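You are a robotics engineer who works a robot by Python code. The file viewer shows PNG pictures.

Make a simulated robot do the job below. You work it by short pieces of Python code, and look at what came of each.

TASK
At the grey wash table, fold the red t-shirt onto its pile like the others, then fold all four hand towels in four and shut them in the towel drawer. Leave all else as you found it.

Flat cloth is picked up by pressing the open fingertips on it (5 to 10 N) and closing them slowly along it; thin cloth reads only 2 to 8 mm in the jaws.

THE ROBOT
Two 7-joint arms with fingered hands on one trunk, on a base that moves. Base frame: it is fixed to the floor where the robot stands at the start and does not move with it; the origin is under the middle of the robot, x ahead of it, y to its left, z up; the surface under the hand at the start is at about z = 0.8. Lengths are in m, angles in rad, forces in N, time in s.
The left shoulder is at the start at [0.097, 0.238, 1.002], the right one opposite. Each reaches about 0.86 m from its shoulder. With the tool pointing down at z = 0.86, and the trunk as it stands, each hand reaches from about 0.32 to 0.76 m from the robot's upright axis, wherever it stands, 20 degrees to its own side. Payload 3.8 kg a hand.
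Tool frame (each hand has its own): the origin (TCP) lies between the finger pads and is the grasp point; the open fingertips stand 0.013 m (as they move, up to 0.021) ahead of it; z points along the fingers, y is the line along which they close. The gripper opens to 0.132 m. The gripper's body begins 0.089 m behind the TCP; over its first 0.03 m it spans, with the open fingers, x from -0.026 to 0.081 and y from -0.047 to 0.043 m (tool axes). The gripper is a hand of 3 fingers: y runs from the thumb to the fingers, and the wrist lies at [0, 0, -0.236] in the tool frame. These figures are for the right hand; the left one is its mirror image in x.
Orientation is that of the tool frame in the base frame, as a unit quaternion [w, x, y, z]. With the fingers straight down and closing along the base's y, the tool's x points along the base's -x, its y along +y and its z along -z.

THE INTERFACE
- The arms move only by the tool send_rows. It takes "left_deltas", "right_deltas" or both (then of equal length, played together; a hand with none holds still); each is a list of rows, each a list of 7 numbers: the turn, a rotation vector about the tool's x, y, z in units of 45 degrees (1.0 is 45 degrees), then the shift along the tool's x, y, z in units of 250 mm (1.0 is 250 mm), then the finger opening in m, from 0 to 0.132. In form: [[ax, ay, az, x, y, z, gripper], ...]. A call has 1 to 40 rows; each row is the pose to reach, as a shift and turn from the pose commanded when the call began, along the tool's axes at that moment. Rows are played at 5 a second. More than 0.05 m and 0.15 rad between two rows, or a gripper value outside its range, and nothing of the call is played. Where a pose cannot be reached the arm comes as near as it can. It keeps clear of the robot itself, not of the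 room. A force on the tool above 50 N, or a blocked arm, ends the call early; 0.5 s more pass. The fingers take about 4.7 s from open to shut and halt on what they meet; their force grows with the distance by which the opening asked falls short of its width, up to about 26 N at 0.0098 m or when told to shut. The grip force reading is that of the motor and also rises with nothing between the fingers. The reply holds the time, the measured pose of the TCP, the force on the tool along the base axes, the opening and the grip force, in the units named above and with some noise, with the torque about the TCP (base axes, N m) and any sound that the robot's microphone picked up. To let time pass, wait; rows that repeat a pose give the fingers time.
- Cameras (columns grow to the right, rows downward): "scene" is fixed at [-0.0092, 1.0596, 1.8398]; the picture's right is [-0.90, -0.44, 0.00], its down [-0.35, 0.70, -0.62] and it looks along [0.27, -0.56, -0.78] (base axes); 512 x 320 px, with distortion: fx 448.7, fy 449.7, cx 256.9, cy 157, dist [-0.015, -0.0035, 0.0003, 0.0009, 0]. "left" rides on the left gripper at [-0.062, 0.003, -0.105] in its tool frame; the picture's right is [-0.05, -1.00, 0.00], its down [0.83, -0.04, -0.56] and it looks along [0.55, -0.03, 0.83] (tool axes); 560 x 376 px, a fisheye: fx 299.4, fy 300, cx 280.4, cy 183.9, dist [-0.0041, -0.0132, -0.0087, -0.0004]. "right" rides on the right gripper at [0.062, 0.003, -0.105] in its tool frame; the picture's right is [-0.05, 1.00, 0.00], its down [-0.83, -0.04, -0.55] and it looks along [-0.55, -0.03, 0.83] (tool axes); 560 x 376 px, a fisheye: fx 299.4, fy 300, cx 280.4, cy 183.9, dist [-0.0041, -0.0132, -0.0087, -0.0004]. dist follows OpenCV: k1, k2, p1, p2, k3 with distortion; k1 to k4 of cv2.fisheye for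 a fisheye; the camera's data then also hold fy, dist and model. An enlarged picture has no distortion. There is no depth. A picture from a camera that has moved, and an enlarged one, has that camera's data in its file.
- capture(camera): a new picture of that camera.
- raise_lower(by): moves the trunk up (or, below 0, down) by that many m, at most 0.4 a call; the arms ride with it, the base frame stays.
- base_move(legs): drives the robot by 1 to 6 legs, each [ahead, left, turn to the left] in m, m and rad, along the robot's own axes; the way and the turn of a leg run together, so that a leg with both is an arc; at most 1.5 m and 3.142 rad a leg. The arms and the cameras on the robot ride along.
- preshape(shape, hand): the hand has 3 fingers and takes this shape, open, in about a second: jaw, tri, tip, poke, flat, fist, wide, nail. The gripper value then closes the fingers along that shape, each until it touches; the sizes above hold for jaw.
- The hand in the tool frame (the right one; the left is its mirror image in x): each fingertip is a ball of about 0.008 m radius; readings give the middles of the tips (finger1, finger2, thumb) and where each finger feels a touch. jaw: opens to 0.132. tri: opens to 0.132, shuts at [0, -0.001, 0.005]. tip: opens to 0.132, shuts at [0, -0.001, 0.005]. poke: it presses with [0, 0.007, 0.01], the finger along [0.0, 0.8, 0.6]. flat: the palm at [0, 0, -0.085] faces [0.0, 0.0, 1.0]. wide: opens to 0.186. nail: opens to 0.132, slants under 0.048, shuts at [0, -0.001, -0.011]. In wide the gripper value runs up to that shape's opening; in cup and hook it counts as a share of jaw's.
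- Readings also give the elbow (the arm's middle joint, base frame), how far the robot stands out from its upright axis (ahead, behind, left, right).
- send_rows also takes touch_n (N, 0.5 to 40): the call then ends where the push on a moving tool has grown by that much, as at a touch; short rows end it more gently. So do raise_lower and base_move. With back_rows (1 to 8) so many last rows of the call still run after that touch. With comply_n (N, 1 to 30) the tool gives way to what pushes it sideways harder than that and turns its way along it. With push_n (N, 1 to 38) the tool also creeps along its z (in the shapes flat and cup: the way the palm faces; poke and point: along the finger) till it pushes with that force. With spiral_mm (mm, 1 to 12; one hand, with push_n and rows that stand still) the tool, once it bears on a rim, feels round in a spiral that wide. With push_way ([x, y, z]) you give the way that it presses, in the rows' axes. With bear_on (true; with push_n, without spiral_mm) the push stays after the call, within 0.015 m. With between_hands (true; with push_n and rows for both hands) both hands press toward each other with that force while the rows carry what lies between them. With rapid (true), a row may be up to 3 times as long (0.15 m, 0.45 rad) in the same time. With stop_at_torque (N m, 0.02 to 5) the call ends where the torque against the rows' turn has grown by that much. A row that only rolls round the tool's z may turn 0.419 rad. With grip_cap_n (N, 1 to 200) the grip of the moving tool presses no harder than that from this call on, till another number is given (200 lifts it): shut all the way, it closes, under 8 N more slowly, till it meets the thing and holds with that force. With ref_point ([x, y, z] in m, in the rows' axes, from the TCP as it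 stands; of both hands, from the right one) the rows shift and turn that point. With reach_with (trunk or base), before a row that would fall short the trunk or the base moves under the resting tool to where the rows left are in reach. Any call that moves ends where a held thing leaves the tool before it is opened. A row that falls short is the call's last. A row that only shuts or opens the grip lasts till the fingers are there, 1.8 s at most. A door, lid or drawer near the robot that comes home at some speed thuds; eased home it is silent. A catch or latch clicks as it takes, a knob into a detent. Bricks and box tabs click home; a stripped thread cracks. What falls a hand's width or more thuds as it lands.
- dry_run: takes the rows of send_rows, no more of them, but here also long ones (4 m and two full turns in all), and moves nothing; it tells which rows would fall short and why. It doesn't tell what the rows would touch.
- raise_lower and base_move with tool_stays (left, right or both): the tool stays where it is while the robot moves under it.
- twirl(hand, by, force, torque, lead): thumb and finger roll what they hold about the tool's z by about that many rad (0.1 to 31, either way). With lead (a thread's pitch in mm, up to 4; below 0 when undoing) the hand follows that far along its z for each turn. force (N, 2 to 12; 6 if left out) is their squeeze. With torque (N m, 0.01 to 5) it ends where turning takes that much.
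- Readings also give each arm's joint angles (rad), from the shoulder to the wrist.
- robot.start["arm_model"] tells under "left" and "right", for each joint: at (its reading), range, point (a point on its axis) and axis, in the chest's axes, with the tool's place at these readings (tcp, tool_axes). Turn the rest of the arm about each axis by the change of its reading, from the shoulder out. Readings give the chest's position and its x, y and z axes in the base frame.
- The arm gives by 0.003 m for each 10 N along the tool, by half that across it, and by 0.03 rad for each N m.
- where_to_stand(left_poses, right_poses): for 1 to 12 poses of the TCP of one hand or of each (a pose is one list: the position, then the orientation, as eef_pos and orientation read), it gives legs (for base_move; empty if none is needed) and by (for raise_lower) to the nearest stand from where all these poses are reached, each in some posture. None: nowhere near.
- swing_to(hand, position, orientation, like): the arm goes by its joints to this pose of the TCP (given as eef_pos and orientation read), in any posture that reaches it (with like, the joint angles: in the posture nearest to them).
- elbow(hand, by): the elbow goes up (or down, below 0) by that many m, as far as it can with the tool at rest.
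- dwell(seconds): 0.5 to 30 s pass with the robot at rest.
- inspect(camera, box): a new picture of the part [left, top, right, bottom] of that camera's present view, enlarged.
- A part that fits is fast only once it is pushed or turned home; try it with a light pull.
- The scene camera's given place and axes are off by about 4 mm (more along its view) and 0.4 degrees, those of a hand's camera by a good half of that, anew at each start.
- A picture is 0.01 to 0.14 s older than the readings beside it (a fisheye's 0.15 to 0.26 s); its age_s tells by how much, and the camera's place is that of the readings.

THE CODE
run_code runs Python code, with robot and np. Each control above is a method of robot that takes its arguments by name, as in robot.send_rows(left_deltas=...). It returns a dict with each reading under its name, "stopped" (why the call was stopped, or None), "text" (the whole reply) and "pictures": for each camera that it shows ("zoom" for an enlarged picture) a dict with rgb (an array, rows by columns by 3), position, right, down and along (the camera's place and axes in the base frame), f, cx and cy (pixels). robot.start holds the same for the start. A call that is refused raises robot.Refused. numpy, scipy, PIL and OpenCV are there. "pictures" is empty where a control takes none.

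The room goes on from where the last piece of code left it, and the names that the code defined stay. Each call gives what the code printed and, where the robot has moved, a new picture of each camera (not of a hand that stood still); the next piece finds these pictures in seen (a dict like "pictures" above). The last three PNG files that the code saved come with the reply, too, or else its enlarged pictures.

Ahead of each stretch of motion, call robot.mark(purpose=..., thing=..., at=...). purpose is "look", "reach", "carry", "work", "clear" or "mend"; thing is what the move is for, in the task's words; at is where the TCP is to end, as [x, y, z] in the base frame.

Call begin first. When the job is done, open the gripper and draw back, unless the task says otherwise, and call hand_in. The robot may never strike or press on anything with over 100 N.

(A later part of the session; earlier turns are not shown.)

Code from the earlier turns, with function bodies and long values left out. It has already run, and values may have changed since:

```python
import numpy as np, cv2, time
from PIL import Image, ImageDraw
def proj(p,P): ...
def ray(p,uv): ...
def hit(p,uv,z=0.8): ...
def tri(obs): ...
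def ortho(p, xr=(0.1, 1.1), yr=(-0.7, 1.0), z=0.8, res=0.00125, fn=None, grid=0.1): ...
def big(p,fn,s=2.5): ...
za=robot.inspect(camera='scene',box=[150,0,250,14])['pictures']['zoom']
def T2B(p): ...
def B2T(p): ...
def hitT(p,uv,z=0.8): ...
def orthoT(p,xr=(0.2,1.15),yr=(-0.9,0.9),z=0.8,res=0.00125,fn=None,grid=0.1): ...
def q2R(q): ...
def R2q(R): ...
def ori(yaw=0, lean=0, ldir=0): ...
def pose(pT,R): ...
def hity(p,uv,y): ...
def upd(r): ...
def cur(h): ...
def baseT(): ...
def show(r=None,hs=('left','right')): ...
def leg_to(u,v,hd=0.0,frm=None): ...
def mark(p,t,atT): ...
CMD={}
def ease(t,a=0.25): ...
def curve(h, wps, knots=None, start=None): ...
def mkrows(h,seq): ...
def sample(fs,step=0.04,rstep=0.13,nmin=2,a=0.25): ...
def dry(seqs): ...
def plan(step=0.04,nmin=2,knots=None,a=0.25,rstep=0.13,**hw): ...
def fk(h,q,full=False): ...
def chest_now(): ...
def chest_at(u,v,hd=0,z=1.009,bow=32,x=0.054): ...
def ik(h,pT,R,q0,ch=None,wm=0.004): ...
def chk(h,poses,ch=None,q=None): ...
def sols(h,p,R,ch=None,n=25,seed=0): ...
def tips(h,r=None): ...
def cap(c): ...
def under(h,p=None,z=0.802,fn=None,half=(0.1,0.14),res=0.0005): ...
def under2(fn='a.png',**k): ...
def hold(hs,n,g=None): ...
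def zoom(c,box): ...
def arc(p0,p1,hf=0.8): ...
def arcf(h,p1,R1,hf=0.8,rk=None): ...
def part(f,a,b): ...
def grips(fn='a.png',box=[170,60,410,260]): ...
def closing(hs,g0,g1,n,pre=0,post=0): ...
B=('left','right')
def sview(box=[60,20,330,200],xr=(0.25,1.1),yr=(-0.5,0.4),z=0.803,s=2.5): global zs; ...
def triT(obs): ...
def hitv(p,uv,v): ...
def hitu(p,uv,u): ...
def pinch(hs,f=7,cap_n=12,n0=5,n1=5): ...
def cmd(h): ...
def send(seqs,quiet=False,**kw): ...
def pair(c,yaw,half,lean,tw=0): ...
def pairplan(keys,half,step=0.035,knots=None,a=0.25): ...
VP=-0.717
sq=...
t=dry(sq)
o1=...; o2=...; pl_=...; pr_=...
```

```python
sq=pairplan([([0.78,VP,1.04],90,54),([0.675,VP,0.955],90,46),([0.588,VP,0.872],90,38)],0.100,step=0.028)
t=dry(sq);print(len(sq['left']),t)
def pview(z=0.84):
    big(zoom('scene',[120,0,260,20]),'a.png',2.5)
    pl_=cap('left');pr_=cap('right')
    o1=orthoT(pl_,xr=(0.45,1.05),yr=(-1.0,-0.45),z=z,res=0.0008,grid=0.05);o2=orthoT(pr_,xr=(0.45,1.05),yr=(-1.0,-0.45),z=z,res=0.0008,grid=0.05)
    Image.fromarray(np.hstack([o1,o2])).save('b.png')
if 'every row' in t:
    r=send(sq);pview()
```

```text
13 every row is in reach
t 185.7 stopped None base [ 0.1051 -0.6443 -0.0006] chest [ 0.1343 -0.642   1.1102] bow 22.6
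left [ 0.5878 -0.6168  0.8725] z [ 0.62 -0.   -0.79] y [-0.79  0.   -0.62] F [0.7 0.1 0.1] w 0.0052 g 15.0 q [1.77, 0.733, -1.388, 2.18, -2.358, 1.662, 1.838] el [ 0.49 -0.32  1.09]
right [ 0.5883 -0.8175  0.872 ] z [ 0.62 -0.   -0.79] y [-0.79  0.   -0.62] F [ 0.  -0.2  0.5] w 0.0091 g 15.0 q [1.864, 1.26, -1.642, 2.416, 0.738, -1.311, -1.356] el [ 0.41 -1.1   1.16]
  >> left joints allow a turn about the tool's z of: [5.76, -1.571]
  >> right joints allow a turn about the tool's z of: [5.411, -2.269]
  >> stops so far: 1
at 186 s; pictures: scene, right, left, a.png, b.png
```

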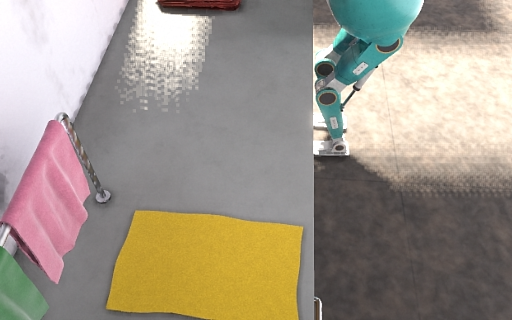

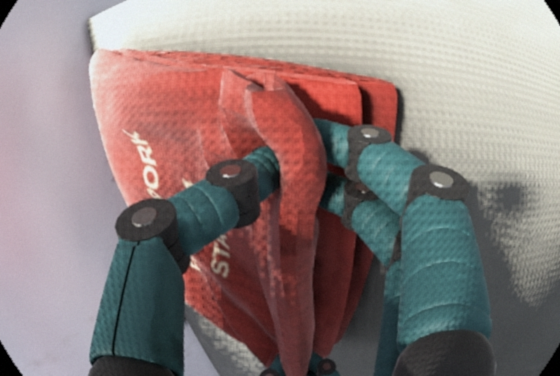

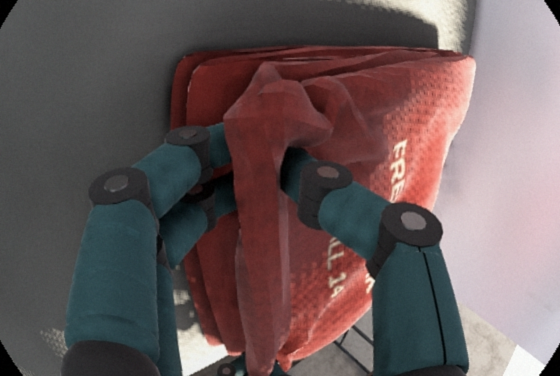

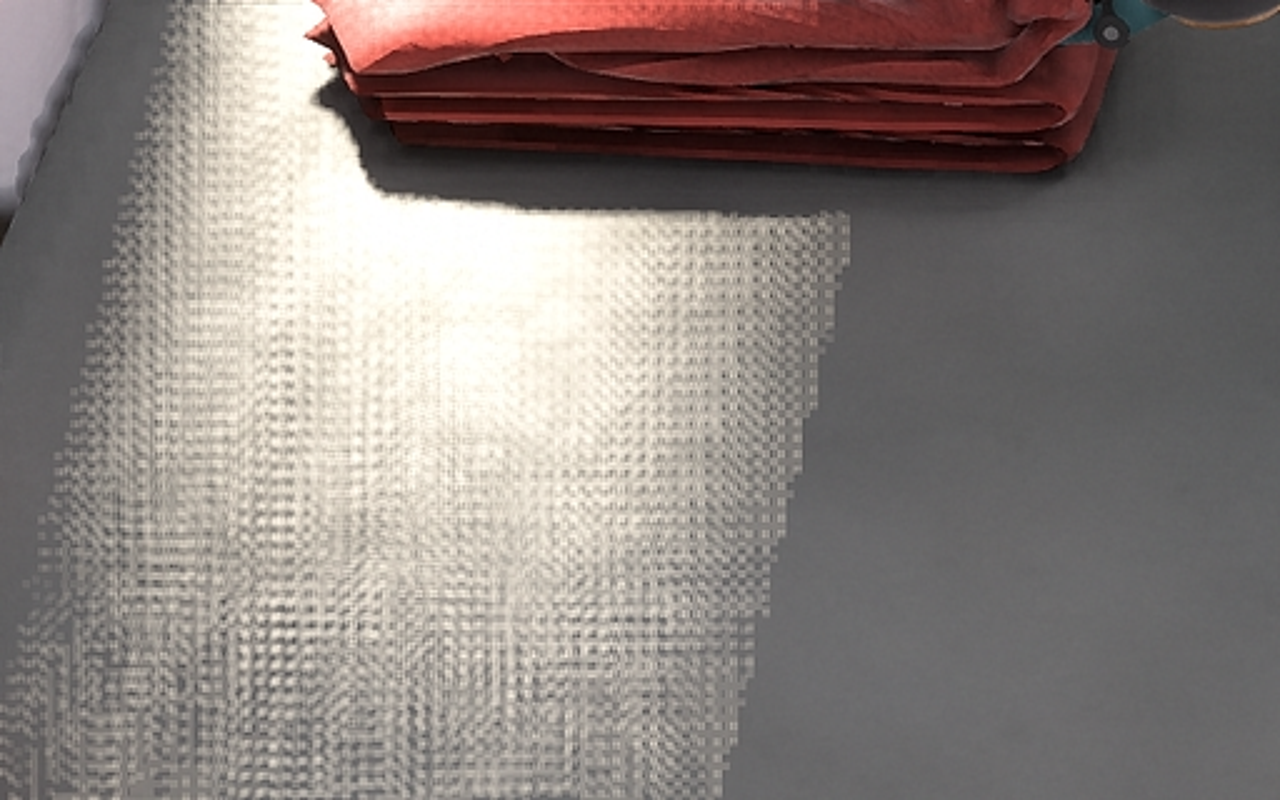

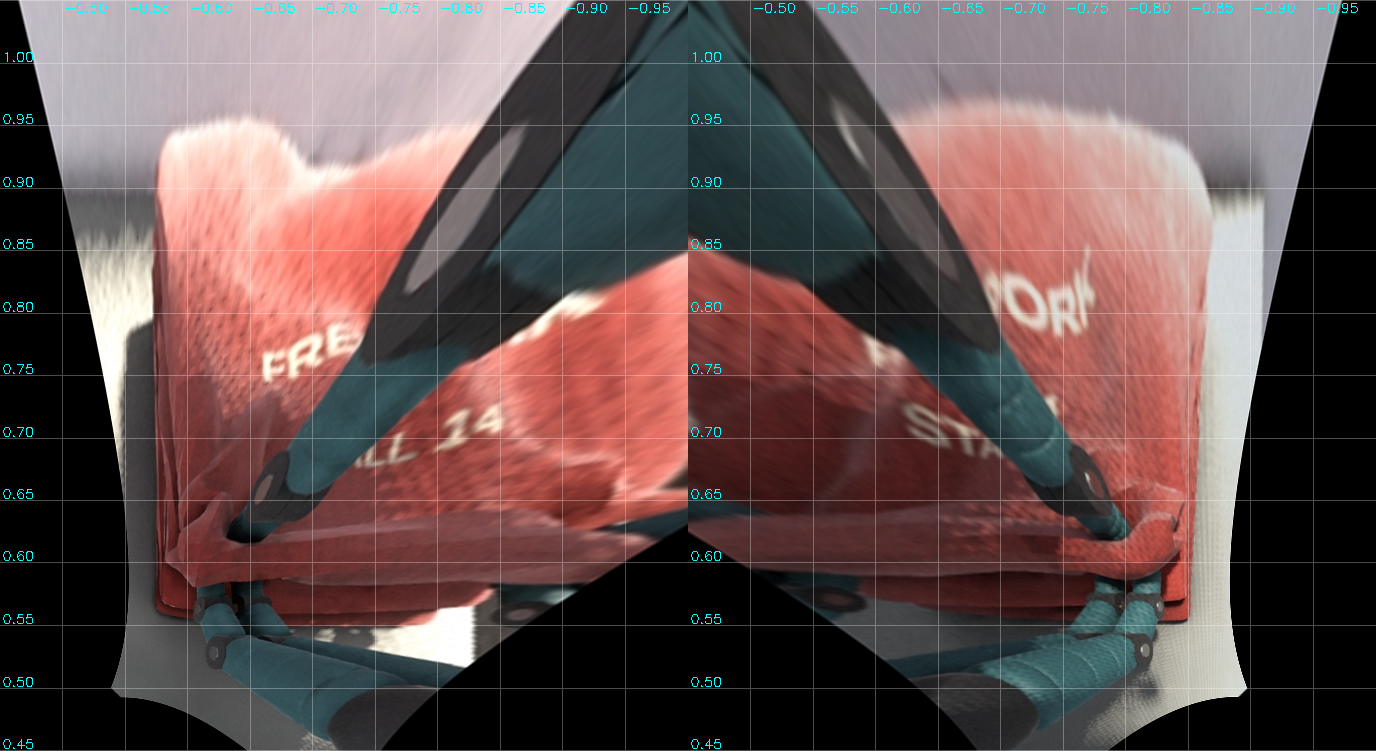

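```python
mark('clear','red t-shirt',[0.49,-0.80,0.93])
def PP(u,z,lean,g): return {'left':([u,VP+0.1,z],ori(90,lean),g),'right':([u,VP-0.1,z],ori(90,lean),g)}
W=[PP(0.584,0.860,36,0),PP(0.581,0.860,33,0.035),PP(0.51,0.864,14,0.04),PP(0.50,0.96,8,0.06)]
sq=plan(left=[w['left'] for w in W],right=[w['right'] for w in W],knots=[0.12,0.42,0.75,1],nmin=24,a=0.1,step=0.025)
t=dry(sq);print(len(sq['left']),t)
if 'every row' in t:
    r=send(sq);pview(0.85)
```

```text
24 every row is in reach
t 191.2 stopped None base [ 0.105  -0.6443 -0.0006] chest [ 0.1342 -0.6419  1.1101] bow 22.6
left [ 0.4996 -0.6168  0.9605] z [ 0.14 -0.   -0.99] y [-0.99  0.   -0.14] F [ 0.5  0.4 -0.1] w 0.0595 g 0.1 q [1.927, 0.787, -1.101, 2.098, -1.543, 1.721, 1.733] el [ 0.49 -0.32  1.15]
right [ 0.5    -0.8169  0.9601] z [ 0.14  0.   -0.99] y [-0.99 -0.   -0.14] F [-0.3  0.1 -0.1] w 0.0596 g 0.0 q [2.155, 1.368, -1.484, 2.327, 1.733, -1.396, -1.731] el [ 0.38 -1.1   1.23]
  >> left joints allow a turn about the tool's z of: [4.712, -1.222]
  >> right joints allow a turn about the tool's z of: [4.712, -1.222]
  >> stops so far: 1
at 191 s; pictures: scene, right, left, a.png, b.png
```

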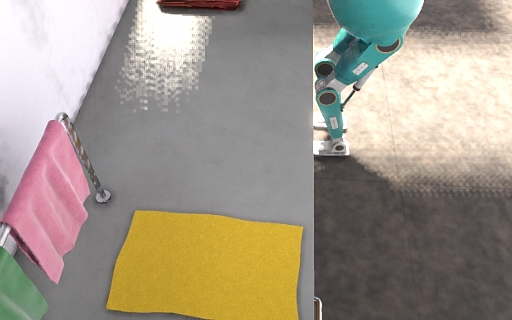

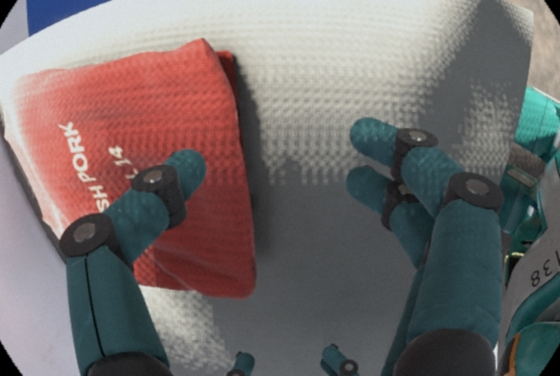

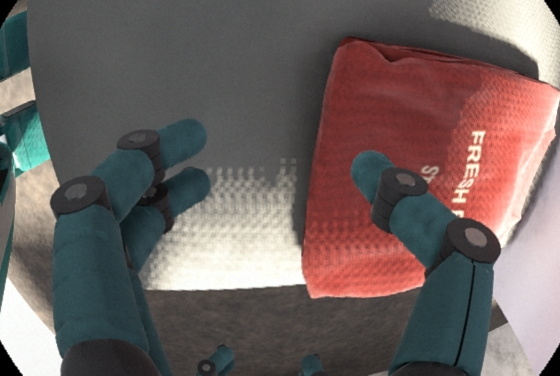

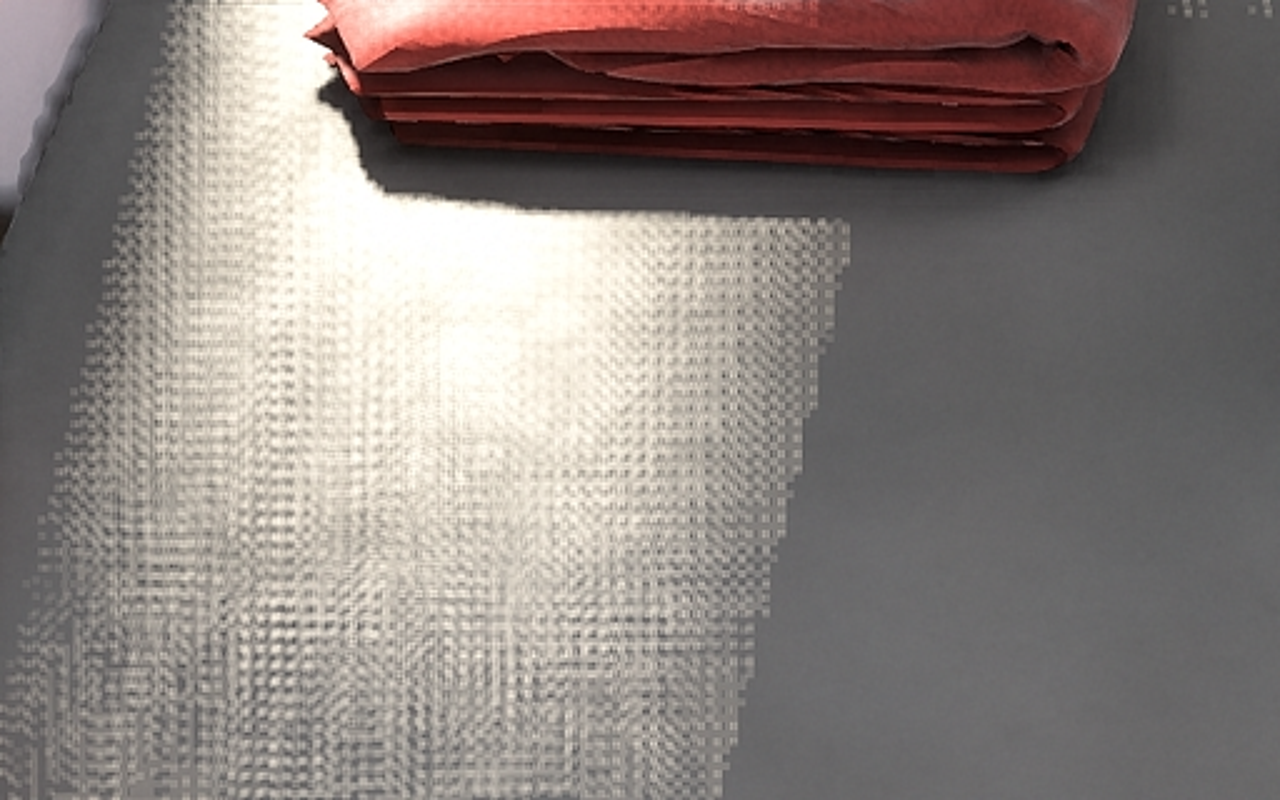

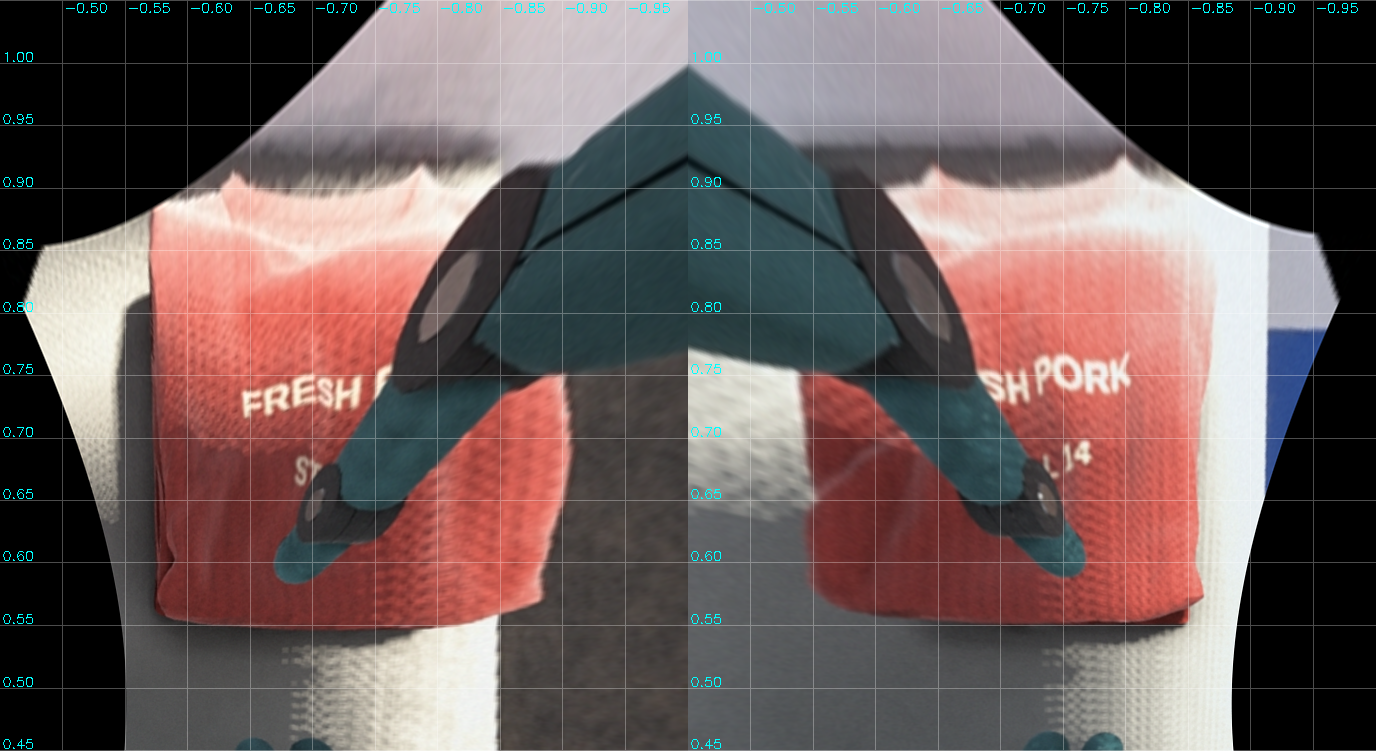

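```python
zr1=zoom('scene',[0,105,130,300]);big(zr1,'a.png',3)
zr2=zoom('scene',[0,215,70,320]);big(zr2,'b.png',2.5)
zr3=zoom('right',[0,0,140,70]);big(zr3,'c.png',1.2)
S=cap('scene')
print('post foot',hitT(S,[[102.7,196]],0.805))
print('rail top',hitu(S,[[62,116],[52,121],[3,224],[1,248]],0.865))
print('pink hem',hitu(S,[[89.5,192],[57,283]],0.85),'green',hitu(S,[[48,306]],0.85))
print('yellow',hitT(S,[[135,210.5],[302.7,226.5],[106.5,308.5]],0.803))
```

```text
post foot [[0.863  0.3364 0.805 ]]
rail top [[0.865  0.3402 1.1269]
 [0.865  0.3777 1.1509]
 [0.865  0.6238 1.148 ]
 [0.865  0.6581 1.1234]]
pink hem [[0.85   0.3947 0.9122]
 [0.85   0.6308 0.9085]] green [[0.85   0.6827 0.9112]]
yellow [[0.7631 0.3742 0.803 ]
 [0.311  0.3885 0.803 ]
 [0.7649 0.6418 0.803 ]]
at 191 s; pictures: a.png, b.png, c.png
```

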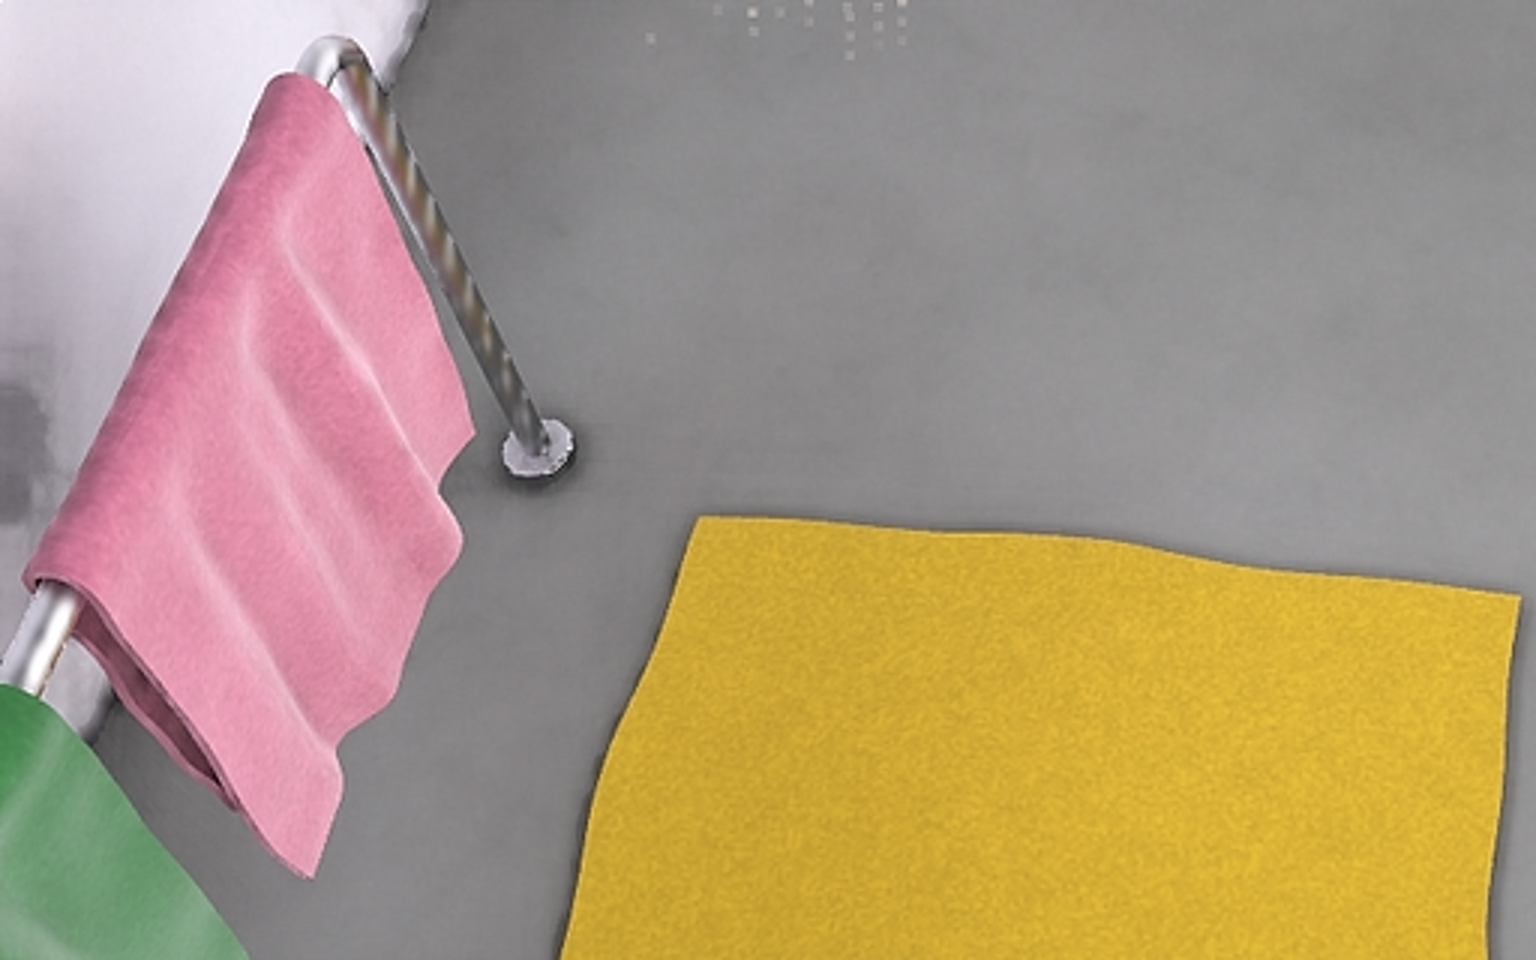

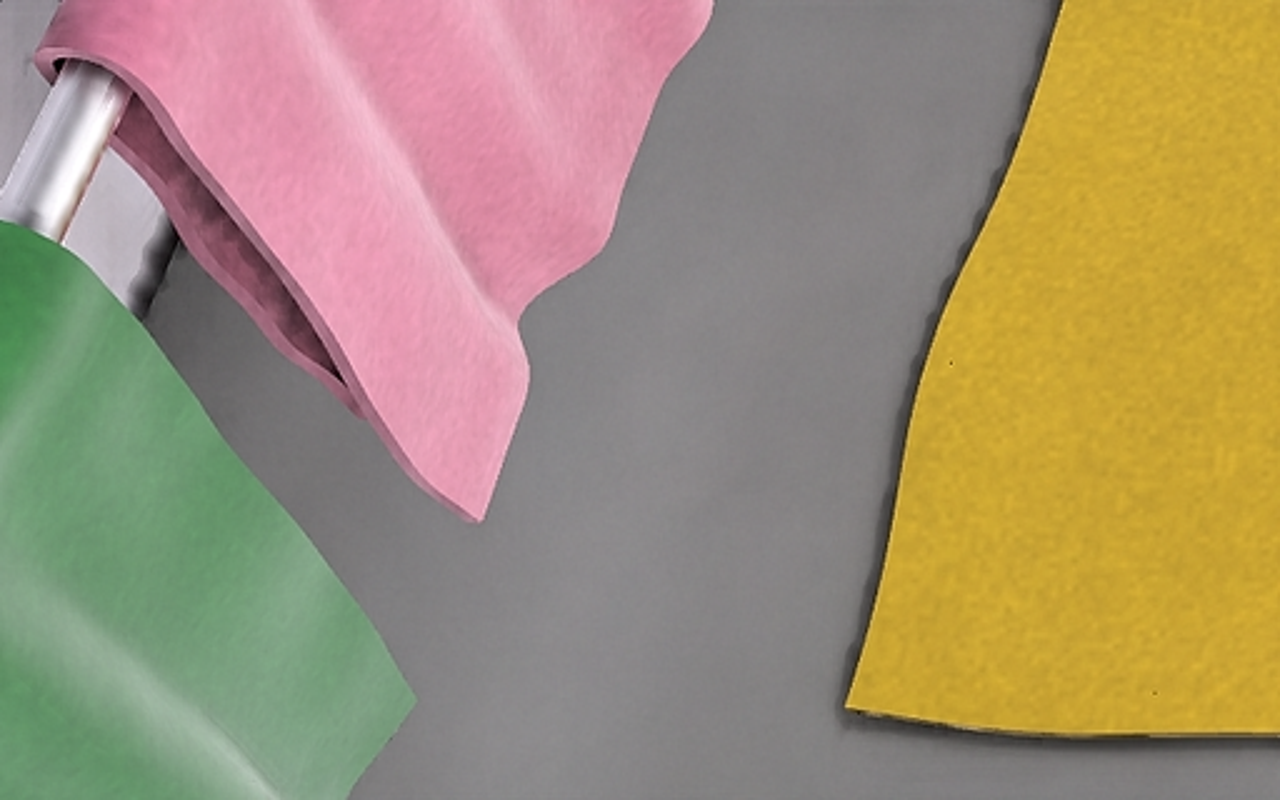

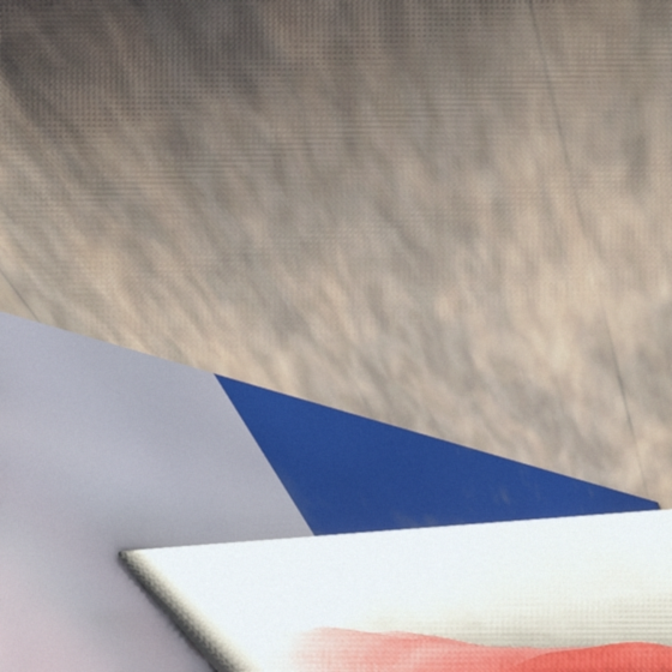

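```python
mark('reach','yellow hand towel',[0.535,0.425,0.85])
b=baseT();l1=leg_to(-0.05,-0.3,0);l2=leg_to(-0.22,0.51,0,frm=np.array([-0.05,-0.3,0]));print(l1,l2)
r=upd(robot.base_move(legs=[leg_to(-0.22,0.51,0)]));CMD.clear();show()
pr_=cap('right');big(pr_,'a.png',2.5)
```

```text
[-0.15511299194798714, 0.3443005692450413, 0.0005650190143321465] [-0.16999999999999998, 0.81, 0.0]
t 201.3 stopped None base [-0.2287  0.4956  0.0144] chest [-0.1979  0.4956  1.11  ] bow 22.7
left [0.1671 0.5266 0.9596] z [ 0.14 -0.   -0.99] y [-0.99 -0.01 -0.14] F [0.3 0.2 0. ] w 0.0595 g 0.0 q [1.925, 0.787, -1.103, 2.1, -1.543, 1.721, 1.733] el [0.15 0.82 1.15]
right [0.1707 0.3263 0.9599] z [ 0.14  0.   -0.99] y [-0.99 -0.02 -0.14] F [-0.1  0.   0.4] w 0.0596 g 0.1 q [2.155, 1.368, -1.484, 2.327, 1.733, -1.396, -1.731] el [0.06 0.04 1.23]
  >> stops so far: 1
at 201 s; pictures: scene, right, left, a.png
```

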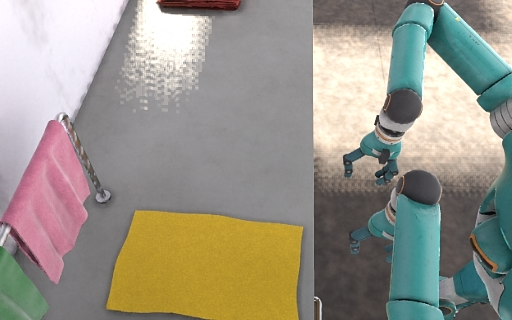

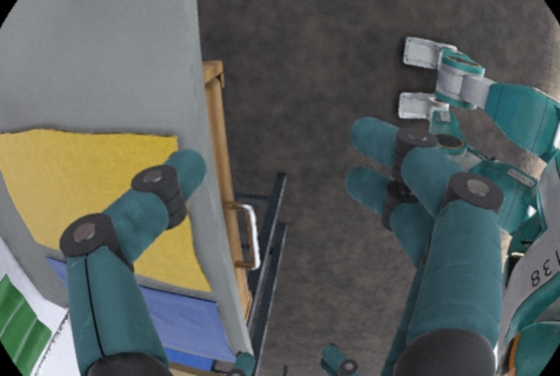

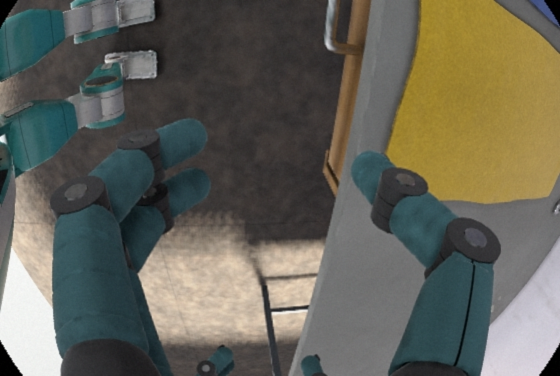

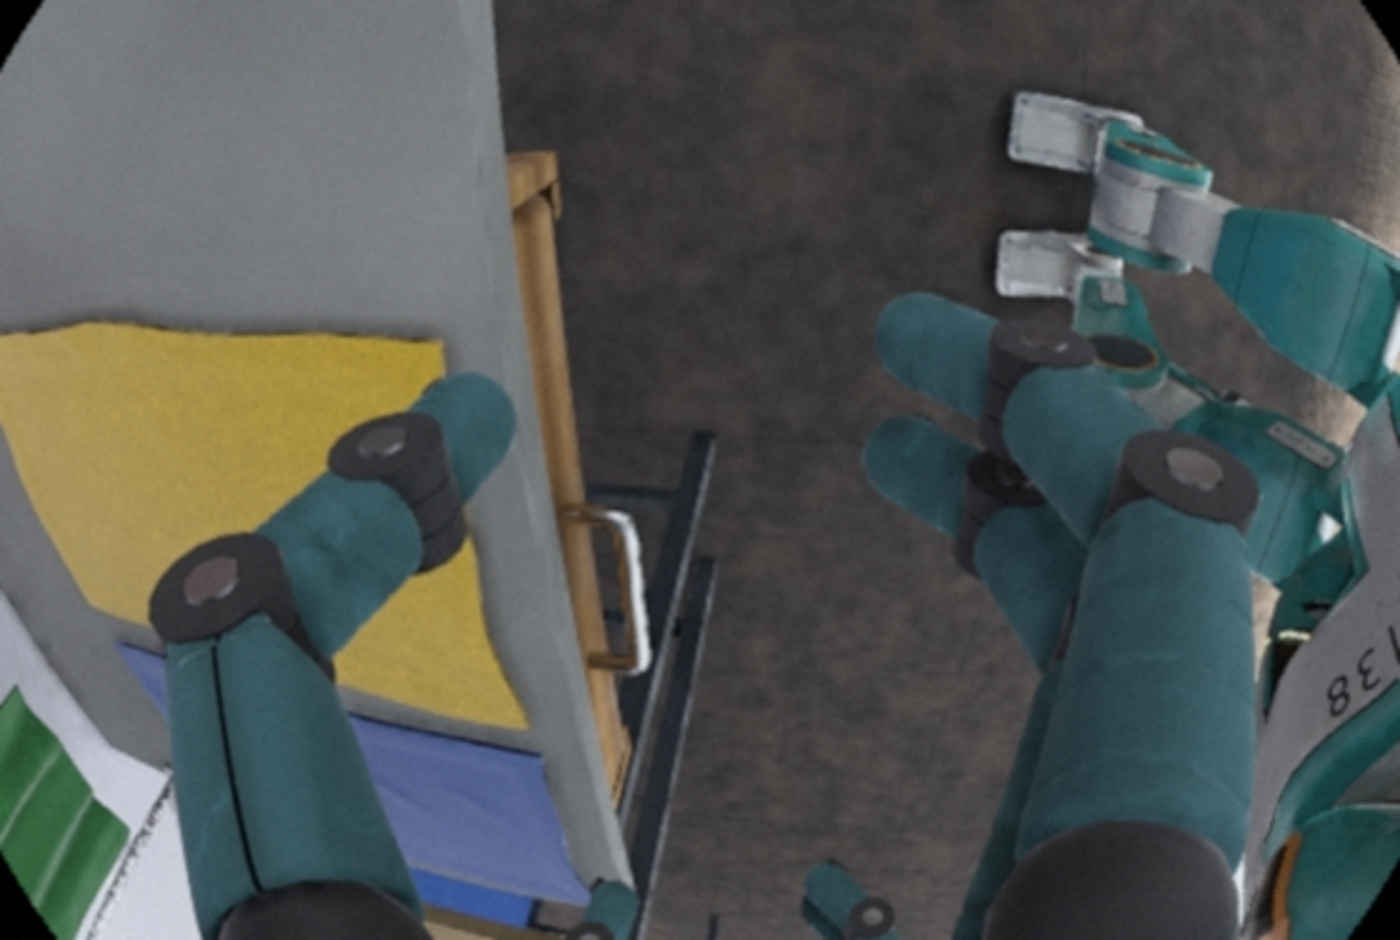

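```python
pl_=cap('left');S=cap('scene')
zh=zoom('right',[180,40,320,360]);big(zh,'a.png',1.8)
zl=zoom('left',[270,0,420,210]);big(zl,'b.png',1.8)
orthoT(pr_,xr=(0.1,0.9),yr=(0.2,1.3),z=0.803,res=0.001,fn='c.png',grid=0.05)
print('handle right bend',triT([(pr_,np.array([622,520])/2.5),(pl_,[331,42])]),triT([(pr_,np.array([622,520])/2.5),(S,[317.5,300])]))
print('carcass corner',triT([(pr_,np.array([555,152])/2.5),(pl_,[324,163])]))
```

```text
handle right bend (array([0.2642, 0.5508, 0.7132]), array([0.0015, 0.0015])) (array([0.2646, 0.5491, 0.7158]), array([0.0004, 0.0004]))
carcass corner (array([0.3043, 0.3391, 0.6379]), array([0.0021, 0.0021]))
at 201 s; pictures: a.png, b.png, c.png
```

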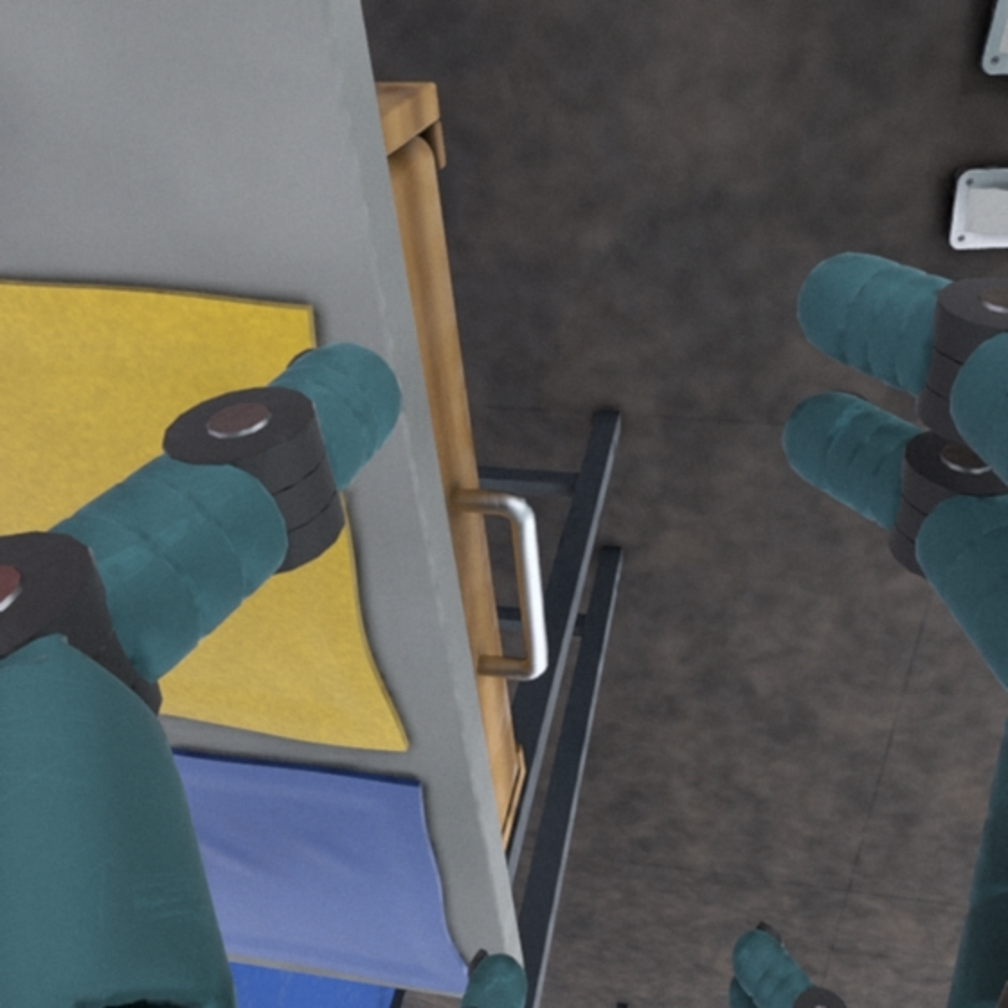

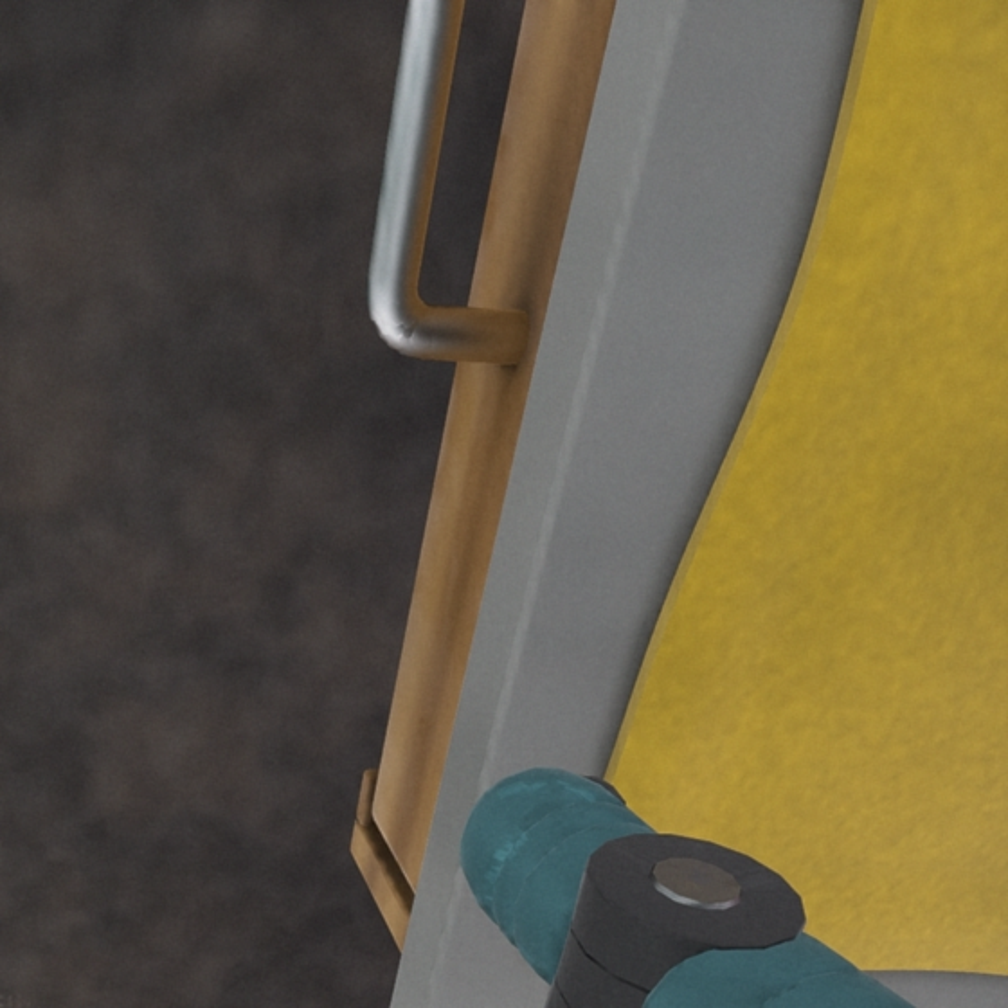

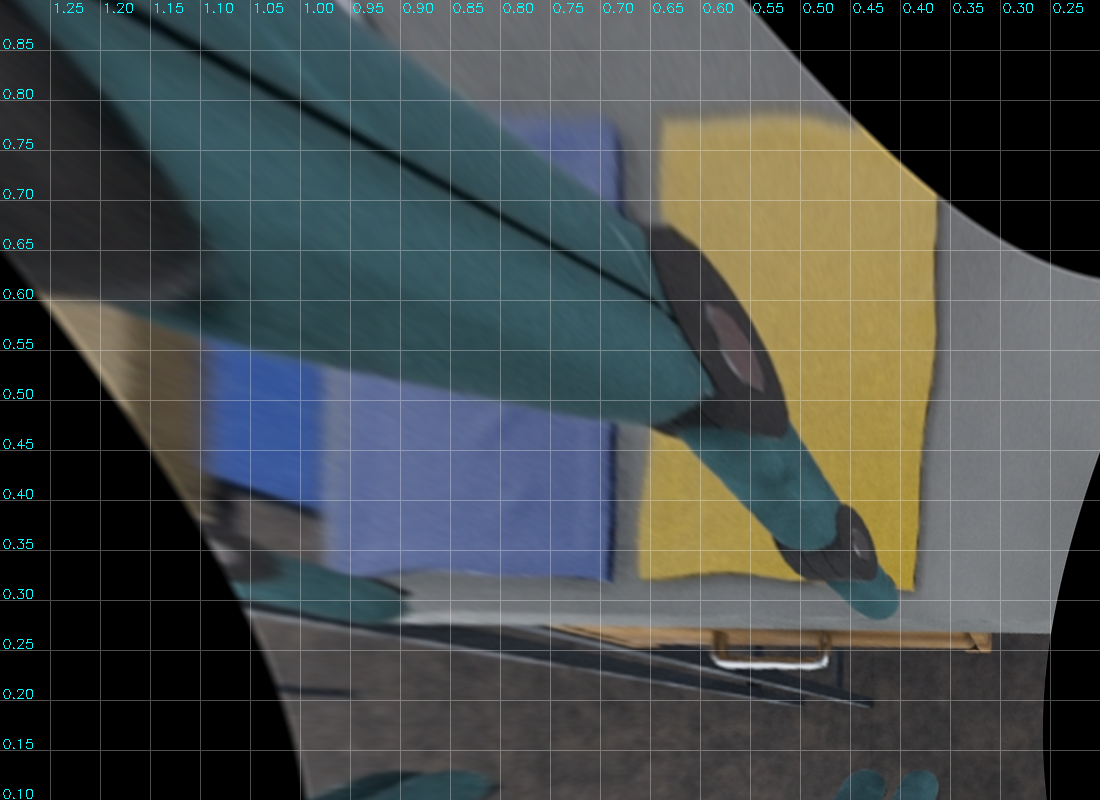

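```python
mark('reach','yellow hand towel',[0.538,0.425,0.86])
r=upd(robot.base_move(legs=[leg_to(0.02,0.38,0)]));CMD.clear();show()
R90=ori(90)
sq=plan(left=[([0.541,0.600,0.875],R90,0.07)],right=[([0.538,0.424,0.875],R90,0.07)],nmin=6)
t=dry(sq);print(len(sq['left']),t)
def tview(xr,yr,z=0.804,fn='a.png',res=0.0008):
    global pl_,pr_
    pl_=cap('left');pr_=cap('right');o=[]
    for h,p in (('left',pl_),('right',pr_)):
        im=orthoT(p,xr=xr,yr=yr,z=z,res=res,grid=0.05)
        for hh in B:
            for tp in tips(hh): cv2.circle(im,(int((yr[1]-tp[1])/res),int((xr[1]-tp[0])/res)),int(0.008/res),(0,255,0),1)
        o.append(im)
    Image.fromarray(np.hstack(o)).save(fn)
if 'every row' in t:
    r=send(sq);tview((0.25,0.85),(0.3,0.75))
```

```text
t 203.5 stopped None base [0.0206 0.3818 0.0064] chest [0.0499 0.3825 1.11  ] bow 22.7
left [0.4151 0.4094 0.9598] z [ 0.14 -0.   -0.99] y [-0.99 -0.   -0.14] F [0.7 0.2 0. ] w 0.0596 g 0.0 q [1.925, 0.785, -1.103, 2.1, -1.543, 1.721, 1.733] el [0.4  0.71 1.15]
right [0.4167 0.2094 0.9597] z [ 0.14  0.   -0.99] y [-0.99 -0.01 -0.14] F [-0.1  0.2  0.3] w 0.0597 g 0.1 q [2.155, 1.368, -1.484, 2.327, 1.733, -1.396, -1.731] el [ 0.3  -0.08  1.23]
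  >> stops so far: 1
9 every row is in reach
t 205.8 stopped None base [0.0208 0.3817 0.0064] chest [0.0495 0.3826 1.1103] bow 22.6
left [0.5411 0.6007 0.8752] z [ 0.01 -0.   -1.  ] y [-1.    0.   -0.01] F [ 0.1  0.3 -0.1] w 0.0685 g 0.0 q [1.618, 1.147, -1.105, 1.738, -1.593, 1.581, 0.951] el [0.34 0.83 1.11]
right [0.5378 0.4236 0.8754] z [ 0.  0. -1.] y [-1.  0. -0.] F [-0.1  0.4  0.1] w 0.0688 g 0.1 q [2.058, 0.522, -1.525, 1.356, 1.745, -1.396, -1.887] el [0.42 0.15 1.16]
  >> left joints allow a turn about the tool's z of: [3.84, -1.92]
  >> right joints allow a turn about the tool's z of: [5.411, -1.047]
  >> stops so far: 1
at 206 s; pictures: scene, right, left, a.png
```

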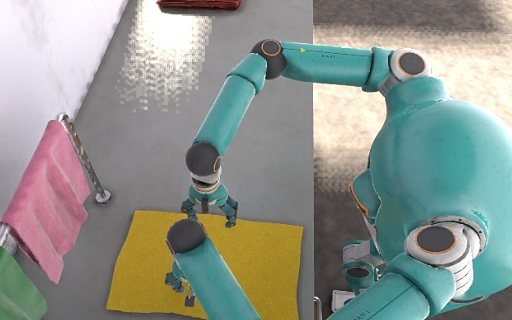

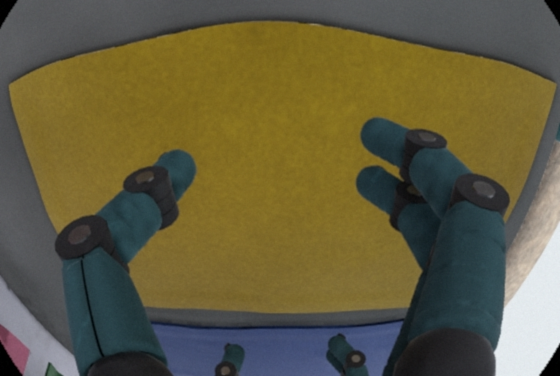

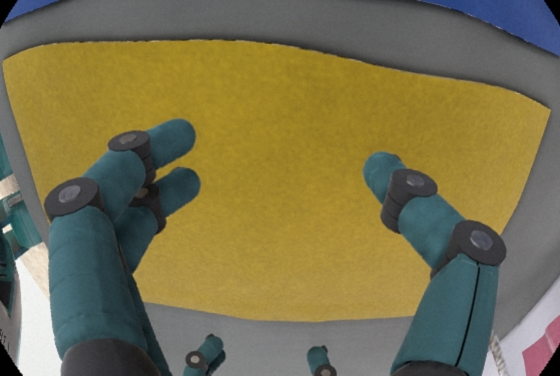

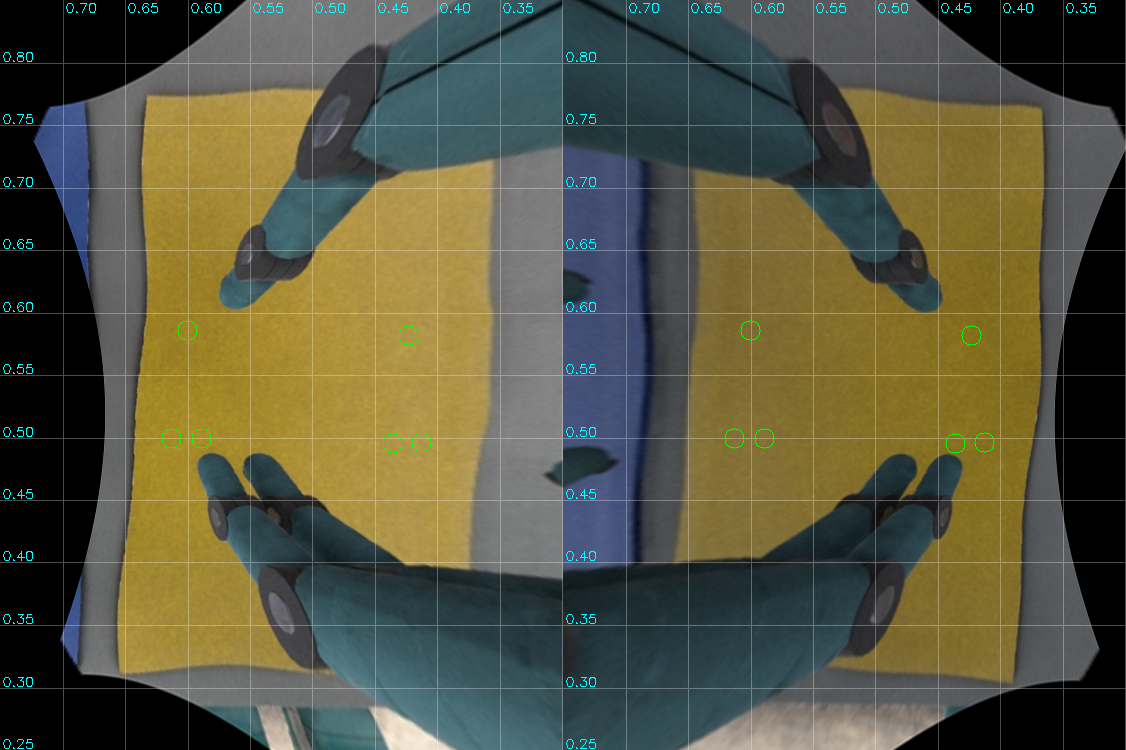

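```python
RY=ori(87.5)
sq=plan(left=[([0.541,0.593,0.821],RY,0.07)],right=[([0.536,0.413,0.821],RY,0.07)],nmin=6)
r=send(sq,quiet=True);r=pinch(B,cap_n=12,n0=4,n1=6);grips('c.png');tview((0.25,0.85),(0.3,0.75))
```

```text
left z 0.8165 F [0.6, 1.7, 8.3] T [ 0.02  0.32 -0.02]
right z 0.815 F [0.1, -0.3, 7.5] T [0.   0.22 0.01]
t 213.5 stopped None base [0.0208 0.3817 0.0064] chest [0.0487 0.3824 1.1104] bow 22.6
left [0.5412 0.5924 0.8163] z [-0.   -0.01 -1.  ] y [-1.    0.04 -0.  ] F [ 0.7 -0.5  7.1] w 0.0059 g 12.3 q [1.536, 1.087, -1.147, 1.705, -1.677, 1.494, 0.913] el [0.35 0.82 1.08]
right [0.5359 0.4132 0.8152] z [ 0.  0. -1.] y [-1.    0.04 -0.  ] F [-1.   1.4  7.3] w 0.0011 g 12.3 q [1.969, 0.515, -1.58, 1.372, 1.672, -1.3, -1.84] el [0.42 0.15 1.13]
  >> left_mean force: [0.95, -0.23, 5.97]
  >> right_mean force: [-1.52, 0.73, 6.73]
  >> left joints allow a turn about the tool's z of: [3.84, -2.094]
  >> right joints allow a turn about the tool's z of: [4.887, -1.047]
  >> stops so far: 1
at 214 s; pictures: scene, right, left, c.png, a.png
```

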